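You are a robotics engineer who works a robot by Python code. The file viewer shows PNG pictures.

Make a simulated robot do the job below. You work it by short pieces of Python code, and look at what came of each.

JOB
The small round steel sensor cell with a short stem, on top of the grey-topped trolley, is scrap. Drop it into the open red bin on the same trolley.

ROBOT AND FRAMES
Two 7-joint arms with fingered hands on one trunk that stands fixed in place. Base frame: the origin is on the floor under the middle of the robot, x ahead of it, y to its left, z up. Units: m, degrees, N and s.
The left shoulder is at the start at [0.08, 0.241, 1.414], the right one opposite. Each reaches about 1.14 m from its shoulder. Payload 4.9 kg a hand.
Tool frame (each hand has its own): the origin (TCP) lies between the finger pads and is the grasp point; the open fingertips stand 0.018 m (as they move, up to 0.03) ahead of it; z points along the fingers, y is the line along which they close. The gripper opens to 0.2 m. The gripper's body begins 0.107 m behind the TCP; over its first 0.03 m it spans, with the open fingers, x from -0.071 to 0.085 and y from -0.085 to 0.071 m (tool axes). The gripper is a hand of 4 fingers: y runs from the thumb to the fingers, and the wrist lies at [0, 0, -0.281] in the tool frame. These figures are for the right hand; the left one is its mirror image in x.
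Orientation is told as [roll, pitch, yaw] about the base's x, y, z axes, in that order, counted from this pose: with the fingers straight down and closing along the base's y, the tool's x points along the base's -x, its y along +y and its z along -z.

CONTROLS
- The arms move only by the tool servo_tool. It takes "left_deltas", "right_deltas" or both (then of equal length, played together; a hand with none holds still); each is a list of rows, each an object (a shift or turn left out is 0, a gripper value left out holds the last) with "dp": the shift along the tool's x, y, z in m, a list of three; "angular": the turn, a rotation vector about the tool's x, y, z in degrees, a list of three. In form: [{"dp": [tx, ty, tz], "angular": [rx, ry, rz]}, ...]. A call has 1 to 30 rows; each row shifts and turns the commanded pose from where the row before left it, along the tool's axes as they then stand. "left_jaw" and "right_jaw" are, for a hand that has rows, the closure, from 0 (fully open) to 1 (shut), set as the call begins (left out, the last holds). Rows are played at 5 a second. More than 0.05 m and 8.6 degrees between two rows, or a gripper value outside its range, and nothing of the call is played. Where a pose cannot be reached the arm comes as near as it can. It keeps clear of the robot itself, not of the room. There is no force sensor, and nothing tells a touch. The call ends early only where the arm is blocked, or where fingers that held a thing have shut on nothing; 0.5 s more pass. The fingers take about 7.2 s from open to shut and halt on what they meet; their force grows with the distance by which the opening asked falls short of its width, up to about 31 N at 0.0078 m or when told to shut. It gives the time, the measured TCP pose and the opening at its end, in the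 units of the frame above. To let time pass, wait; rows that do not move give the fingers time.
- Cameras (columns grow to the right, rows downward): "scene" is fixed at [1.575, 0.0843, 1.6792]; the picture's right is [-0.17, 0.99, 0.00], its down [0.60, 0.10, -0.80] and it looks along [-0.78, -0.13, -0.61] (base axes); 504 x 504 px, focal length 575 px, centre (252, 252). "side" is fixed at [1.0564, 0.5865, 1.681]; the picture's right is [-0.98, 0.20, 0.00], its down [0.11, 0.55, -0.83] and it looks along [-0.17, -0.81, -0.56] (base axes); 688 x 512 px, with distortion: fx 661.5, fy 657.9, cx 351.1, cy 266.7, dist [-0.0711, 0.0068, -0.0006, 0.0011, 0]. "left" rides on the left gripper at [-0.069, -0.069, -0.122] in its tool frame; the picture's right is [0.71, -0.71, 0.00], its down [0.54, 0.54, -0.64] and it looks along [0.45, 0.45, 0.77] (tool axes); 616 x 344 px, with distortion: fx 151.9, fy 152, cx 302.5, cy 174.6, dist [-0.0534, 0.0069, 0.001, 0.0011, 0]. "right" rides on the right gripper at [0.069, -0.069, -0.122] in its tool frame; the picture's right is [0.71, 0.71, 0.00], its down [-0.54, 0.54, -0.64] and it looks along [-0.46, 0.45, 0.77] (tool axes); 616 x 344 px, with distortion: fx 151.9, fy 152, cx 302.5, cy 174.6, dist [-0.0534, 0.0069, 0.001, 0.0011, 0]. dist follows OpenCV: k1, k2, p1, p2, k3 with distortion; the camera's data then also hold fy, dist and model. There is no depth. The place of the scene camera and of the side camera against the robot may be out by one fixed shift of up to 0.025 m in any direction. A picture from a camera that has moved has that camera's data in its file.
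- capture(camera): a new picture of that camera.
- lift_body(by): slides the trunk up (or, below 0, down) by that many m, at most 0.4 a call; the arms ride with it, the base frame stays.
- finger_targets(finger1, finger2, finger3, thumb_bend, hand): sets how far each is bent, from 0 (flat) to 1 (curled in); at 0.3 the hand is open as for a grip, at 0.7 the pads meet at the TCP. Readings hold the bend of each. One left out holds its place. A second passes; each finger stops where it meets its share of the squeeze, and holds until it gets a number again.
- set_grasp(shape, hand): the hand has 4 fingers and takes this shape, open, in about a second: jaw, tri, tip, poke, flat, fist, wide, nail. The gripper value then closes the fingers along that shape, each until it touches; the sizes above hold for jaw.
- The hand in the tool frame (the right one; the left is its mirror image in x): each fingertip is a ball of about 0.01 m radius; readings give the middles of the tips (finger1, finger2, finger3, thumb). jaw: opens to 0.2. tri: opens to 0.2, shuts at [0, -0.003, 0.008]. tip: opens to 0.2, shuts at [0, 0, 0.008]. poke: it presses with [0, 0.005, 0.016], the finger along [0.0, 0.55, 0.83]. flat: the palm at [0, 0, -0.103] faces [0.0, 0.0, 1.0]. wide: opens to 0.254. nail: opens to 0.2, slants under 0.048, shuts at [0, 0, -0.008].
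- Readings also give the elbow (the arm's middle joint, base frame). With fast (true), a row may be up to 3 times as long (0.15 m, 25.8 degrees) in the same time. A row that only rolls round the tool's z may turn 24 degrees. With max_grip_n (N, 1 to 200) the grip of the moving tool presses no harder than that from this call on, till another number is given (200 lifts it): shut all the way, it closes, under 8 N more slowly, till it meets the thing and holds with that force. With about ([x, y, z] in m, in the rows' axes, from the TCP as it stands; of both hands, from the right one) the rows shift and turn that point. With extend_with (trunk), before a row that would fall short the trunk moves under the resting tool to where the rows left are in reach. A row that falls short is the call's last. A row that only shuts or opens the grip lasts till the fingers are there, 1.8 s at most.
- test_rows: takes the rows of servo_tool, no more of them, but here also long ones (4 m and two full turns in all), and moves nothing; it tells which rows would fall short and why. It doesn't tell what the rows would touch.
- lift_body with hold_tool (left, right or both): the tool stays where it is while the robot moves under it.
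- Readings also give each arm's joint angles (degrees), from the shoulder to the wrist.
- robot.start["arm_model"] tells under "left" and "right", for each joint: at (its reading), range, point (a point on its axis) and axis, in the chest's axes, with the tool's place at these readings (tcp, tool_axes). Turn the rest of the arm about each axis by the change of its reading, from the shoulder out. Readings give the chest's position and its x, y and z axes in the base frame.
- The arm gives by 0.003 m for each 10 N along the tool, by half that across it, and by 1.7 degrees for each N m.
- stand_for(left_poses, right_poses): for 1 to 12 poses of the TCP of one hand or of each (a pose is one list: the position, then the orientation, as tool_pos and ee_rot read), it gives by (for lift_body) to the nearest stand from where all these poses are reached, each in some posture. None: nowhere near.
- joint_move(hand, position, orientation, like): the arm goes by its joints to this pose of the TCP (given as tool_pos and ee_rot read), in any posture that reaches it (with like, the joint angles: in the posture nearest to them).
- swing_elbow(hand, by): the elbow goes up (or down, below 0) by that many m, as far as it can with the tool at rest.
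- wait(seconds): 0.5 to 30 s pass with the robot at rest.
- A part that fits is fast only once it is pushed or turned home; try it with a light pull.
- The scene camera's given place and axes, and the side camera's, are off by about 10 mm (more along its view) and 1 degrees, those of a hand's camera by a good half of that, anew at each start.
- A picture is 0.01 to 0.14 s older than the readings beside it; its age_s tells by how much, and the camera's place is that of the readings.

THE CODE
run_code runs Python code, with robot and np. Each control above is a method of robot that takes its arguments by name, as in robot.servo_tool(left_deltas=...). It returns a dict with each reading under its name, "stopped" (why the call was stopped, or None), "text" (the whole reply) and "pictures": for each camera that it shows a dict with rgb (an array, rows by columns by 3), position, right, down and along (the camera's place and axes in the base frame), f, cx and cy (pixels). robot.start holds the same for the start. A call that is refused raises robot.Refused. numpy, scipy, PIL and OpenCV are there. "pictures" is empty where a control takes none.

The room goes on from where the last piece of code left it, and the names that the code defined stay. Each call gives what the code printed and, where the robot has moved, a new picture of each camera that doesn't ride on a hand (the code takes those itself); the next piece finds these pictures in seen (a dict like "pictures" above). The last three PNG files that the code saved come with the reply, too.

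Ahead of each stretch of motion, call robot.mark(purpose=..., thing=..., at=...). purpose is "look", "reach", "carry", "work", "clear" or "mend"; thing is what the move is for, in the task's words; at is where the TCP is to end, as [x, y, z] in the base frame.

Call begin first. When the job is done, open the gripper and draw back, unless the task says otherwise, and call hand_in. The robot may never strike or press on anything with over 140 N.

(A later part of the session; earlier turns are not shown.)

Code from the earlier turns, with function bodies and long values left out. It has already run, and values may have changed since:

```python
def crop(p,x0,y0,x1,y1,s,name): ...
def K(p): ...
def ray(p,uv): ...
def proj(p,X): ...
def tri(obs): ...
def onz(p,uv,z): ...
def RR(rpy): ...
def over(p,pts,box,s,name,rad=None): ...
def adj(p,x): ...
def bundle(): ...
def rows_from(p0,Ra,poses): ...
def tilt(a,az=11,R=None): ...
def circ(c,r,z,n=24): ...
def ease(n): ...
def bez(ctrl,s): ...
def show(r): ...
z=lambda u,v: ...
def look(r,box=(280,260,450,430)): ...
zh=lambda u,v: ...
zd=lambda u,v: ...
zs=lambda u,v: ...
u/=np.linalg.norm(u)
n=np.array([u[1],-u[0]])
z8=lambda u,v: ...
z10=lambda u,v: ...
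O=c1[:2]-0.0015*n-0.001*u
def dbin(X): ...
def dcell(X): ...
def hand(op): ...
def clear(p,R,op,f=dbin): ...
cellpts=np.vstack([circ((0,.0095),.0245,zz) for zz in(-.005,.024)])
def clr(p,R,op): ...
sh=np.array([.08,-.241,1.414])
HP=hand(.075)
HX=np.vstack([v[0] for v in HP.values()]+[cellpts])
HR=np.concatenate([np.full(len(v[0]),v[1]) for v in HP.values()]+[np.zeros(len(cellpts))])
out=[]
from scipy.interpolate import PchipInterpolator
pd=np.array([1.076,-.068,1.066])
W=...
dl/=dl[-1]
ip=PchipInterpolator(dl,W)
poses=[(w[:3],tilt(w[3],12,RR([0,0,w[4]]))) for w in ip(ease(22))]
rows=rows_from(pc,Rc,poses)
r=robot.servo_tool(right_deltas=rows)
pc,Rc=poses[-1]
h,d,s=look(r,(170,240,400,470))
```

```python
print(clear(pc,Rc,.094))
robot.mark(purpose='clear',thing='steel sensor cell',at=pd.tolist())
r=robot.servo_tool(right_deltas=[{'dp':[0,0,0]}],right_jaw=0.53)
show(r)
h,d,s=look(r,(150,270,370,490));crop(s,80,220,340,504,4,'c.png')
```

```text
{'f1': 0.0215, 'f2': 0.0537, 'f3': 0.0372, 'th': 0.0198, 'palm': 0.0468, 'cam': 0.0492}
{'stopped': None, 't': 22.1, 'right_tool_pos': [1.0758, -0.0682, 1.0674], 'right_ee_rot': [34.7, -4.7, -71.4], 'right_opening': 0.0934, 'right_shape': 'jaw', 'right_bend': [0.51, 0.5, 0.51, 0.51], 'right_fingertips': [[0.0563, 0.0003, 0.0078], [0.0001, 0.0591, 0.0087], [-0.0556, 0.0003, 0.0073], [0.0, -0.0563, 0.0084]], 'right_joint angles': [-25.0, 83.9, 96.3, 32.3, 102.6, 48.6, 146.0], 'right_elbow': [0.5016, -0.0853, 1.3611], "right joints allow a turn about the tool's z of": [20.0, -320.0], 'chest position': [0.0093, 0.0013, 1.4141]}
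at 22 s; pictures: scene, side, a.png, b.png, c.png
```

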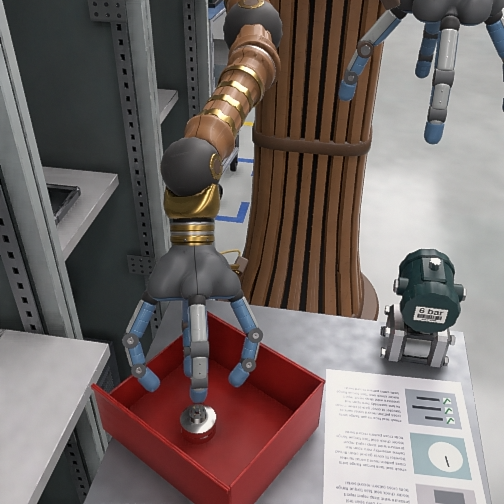

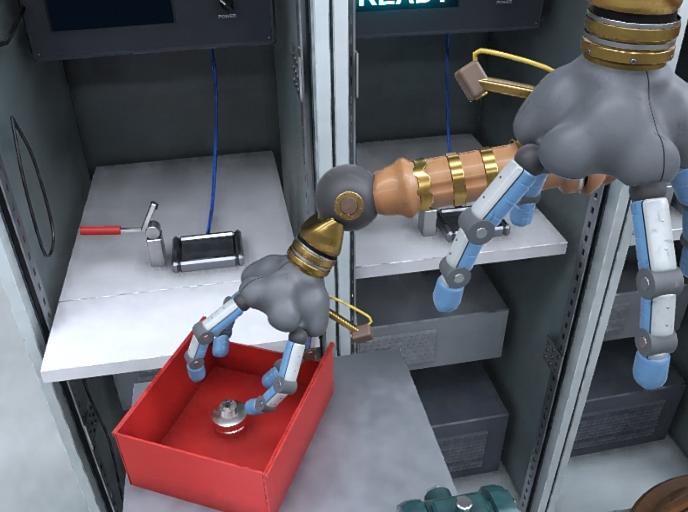

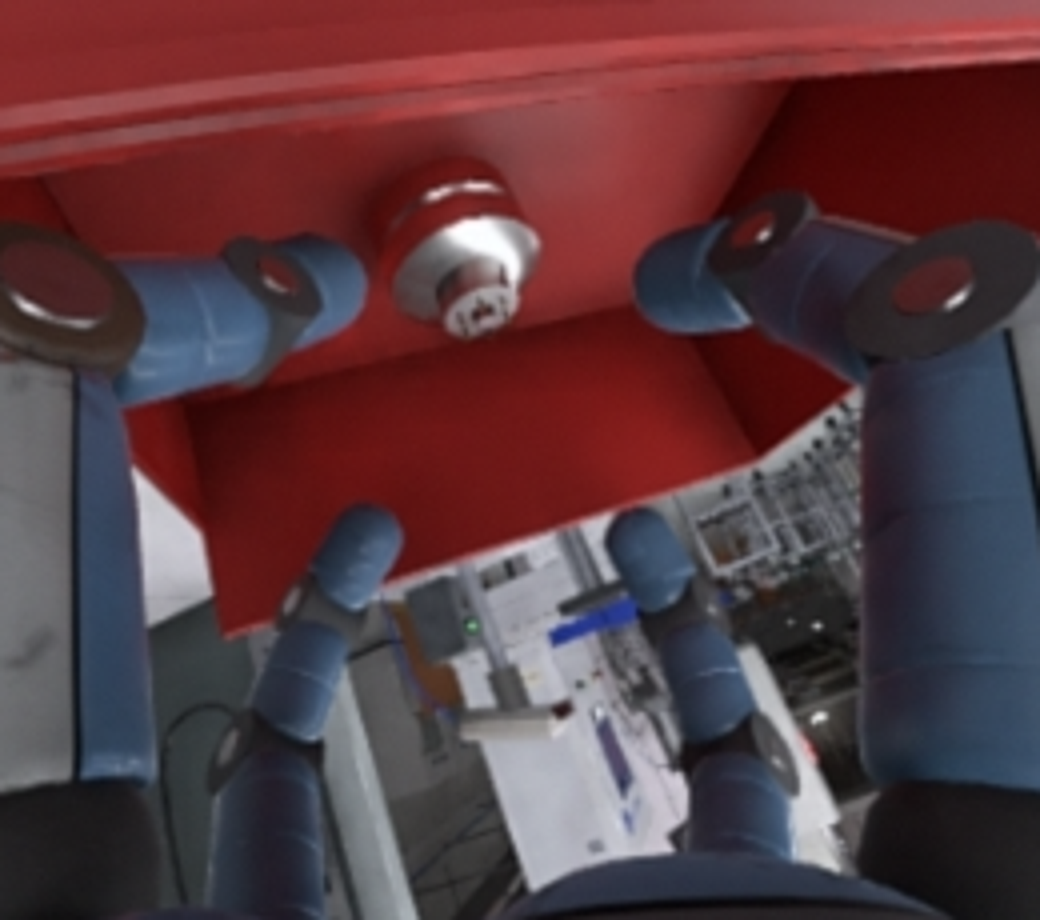

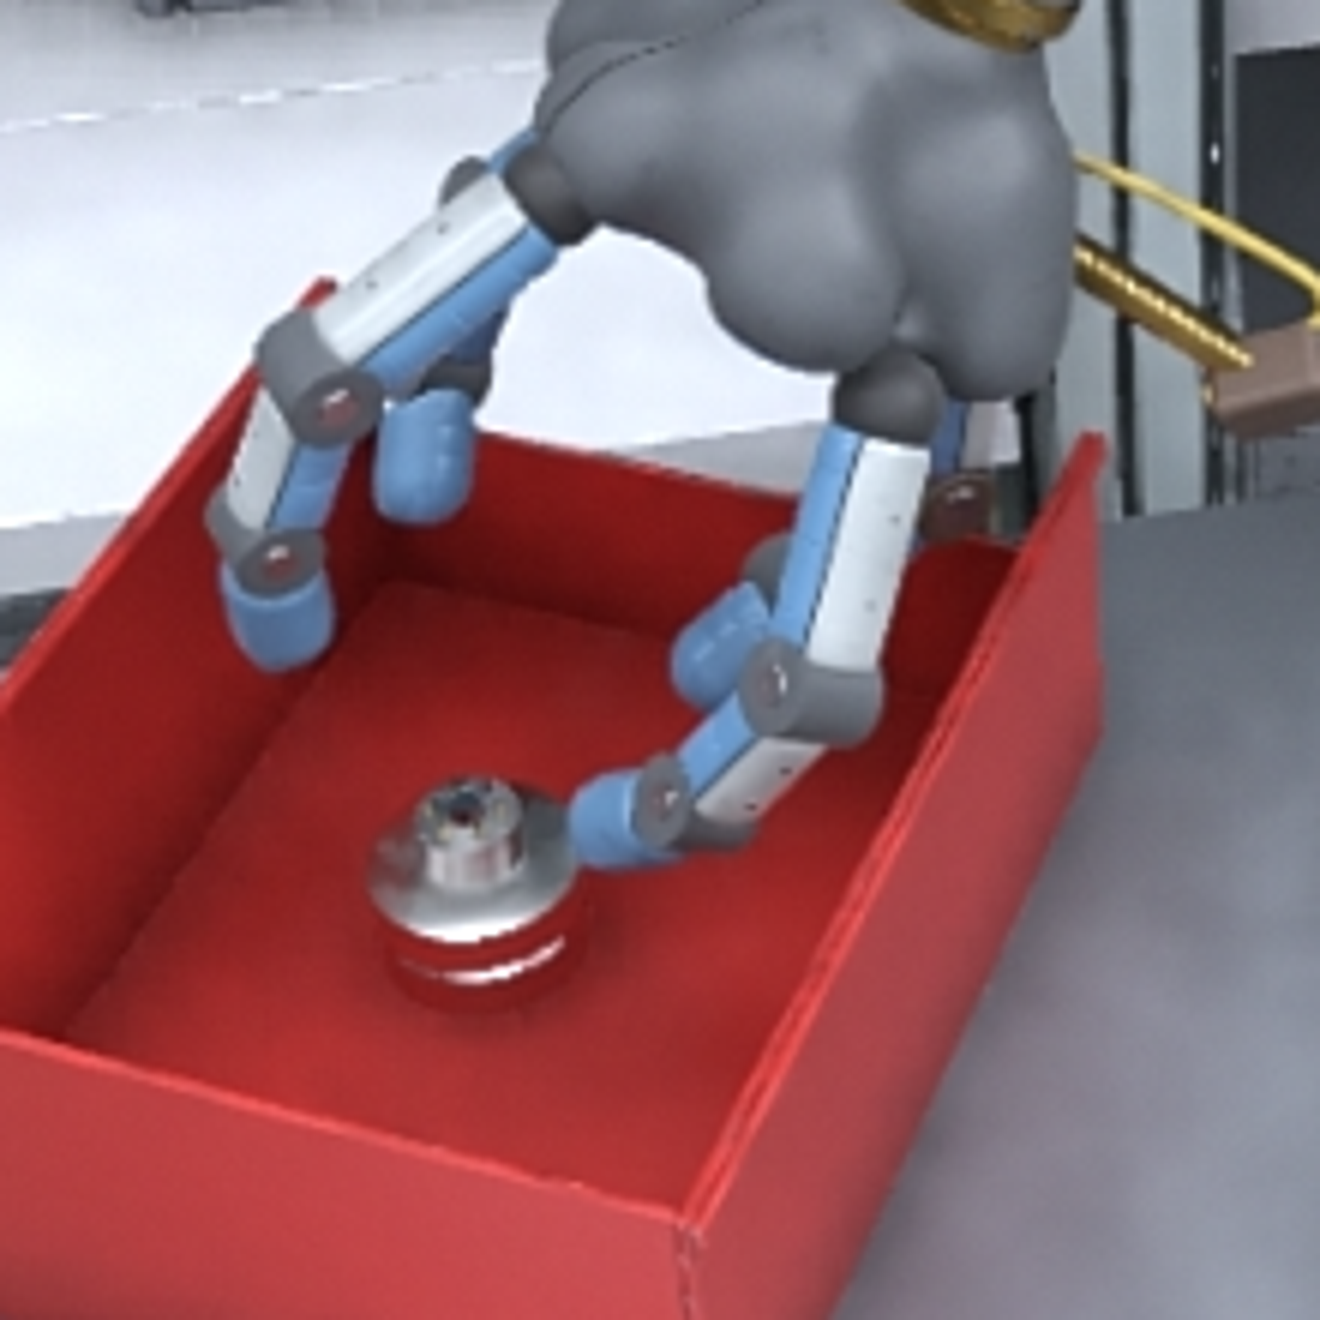

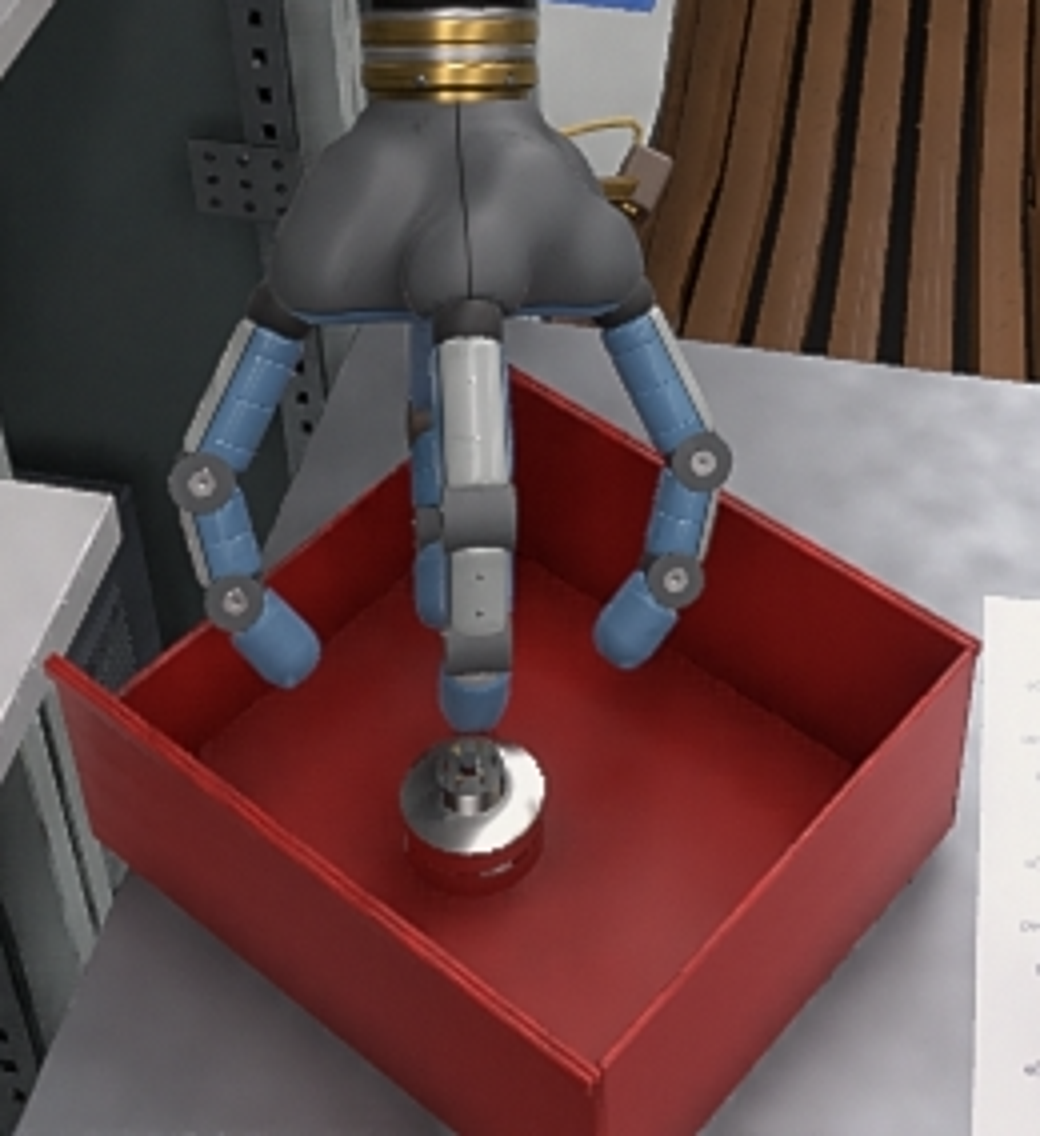

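```python
end=np.array([0.93,-0.11,1.26])
ss=ease(14)
poses=[(bez([pc,pc+[-.02,-.003,.11],end],s),tilt(35-20*s,12,RR([0,0,-70+15*s]))) for s in ss]
cl=[min(clear(q,Q,.094+.028*(.2*(i+1)+.4)).values()) for i,(q,Q) in enumerate(poses)];print(cl)
rows=rows_from(pc,Rc,poses)
t=robot.test_rows(right_deltas=rows)['text'];print(t)
assert min(cl)>0.012 and 'every row is in reach' in t
robot.mark(purpose='clear',thing='red bin',at=end.tolist())
r=robot.servo_tool(right_deltas=rows,right_jaw=0.0)
show(r)
```

```text
[0.0175, 0.0183, 0.0216, 0.0267, 0.0306, 0.0408, 0.0526, 0.0717, 0.0954, 0.1199, 0.1428, 0.1621, 0.1755, 0.181]
every row is in reach
right fingertips at the last pose, as now bent (base frame): [[0.901, -0.064, 1.247], [0.979, -0.076, 1.266], [0.964, -0.156, 1.259], [0.888, -0.141, 1.24]]
{'stopped': None, 't': 26.1, 'right_tool_pos': [0.9307, -0.1089, 1.2616], 'right_ee_rot': [13.8, -6.0, -55.4], 'right_opening': 0.1988, 'right_shape': 'jaw', 'right_bend': [0.3, 0.3, 0.3, 0.29], 'right_fingertips': [[0.1099, -0.0007, 0.0082], [0.0005, 0.11, 0.0083], [-0.1102, -0.0006, 0.0075], [0.0009, -0.1107, 0.0084]], 'right_joint angles': [-37.3, 99.6, 88.8, 59.4, 91.0, 83.3, 122.0], 'right_elbow': [0.4553, -0.0071, 1.4898], "right joints allow a turn about the tool's z of": [40.0, -290.0], 'chest position': [0.009, 0.0026, 1.4141]}
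at 26 s; pictures: scene, side
```

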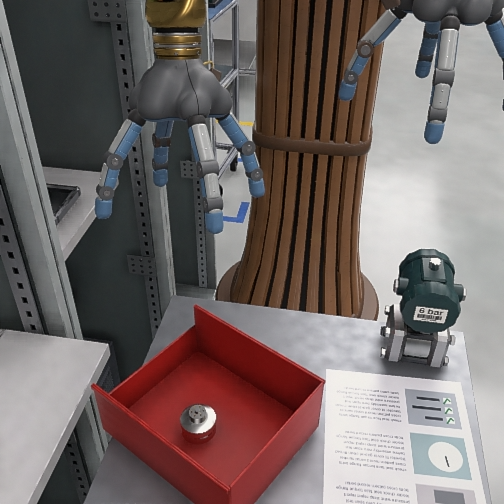

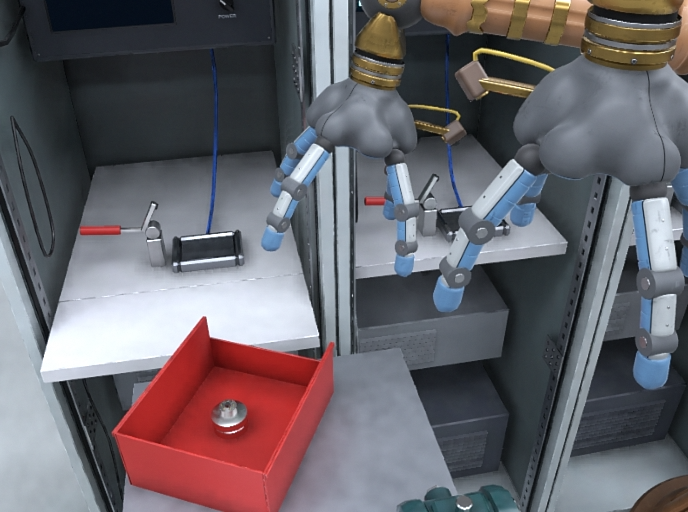

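Request:
hand_in()

```text
Handed in.
```

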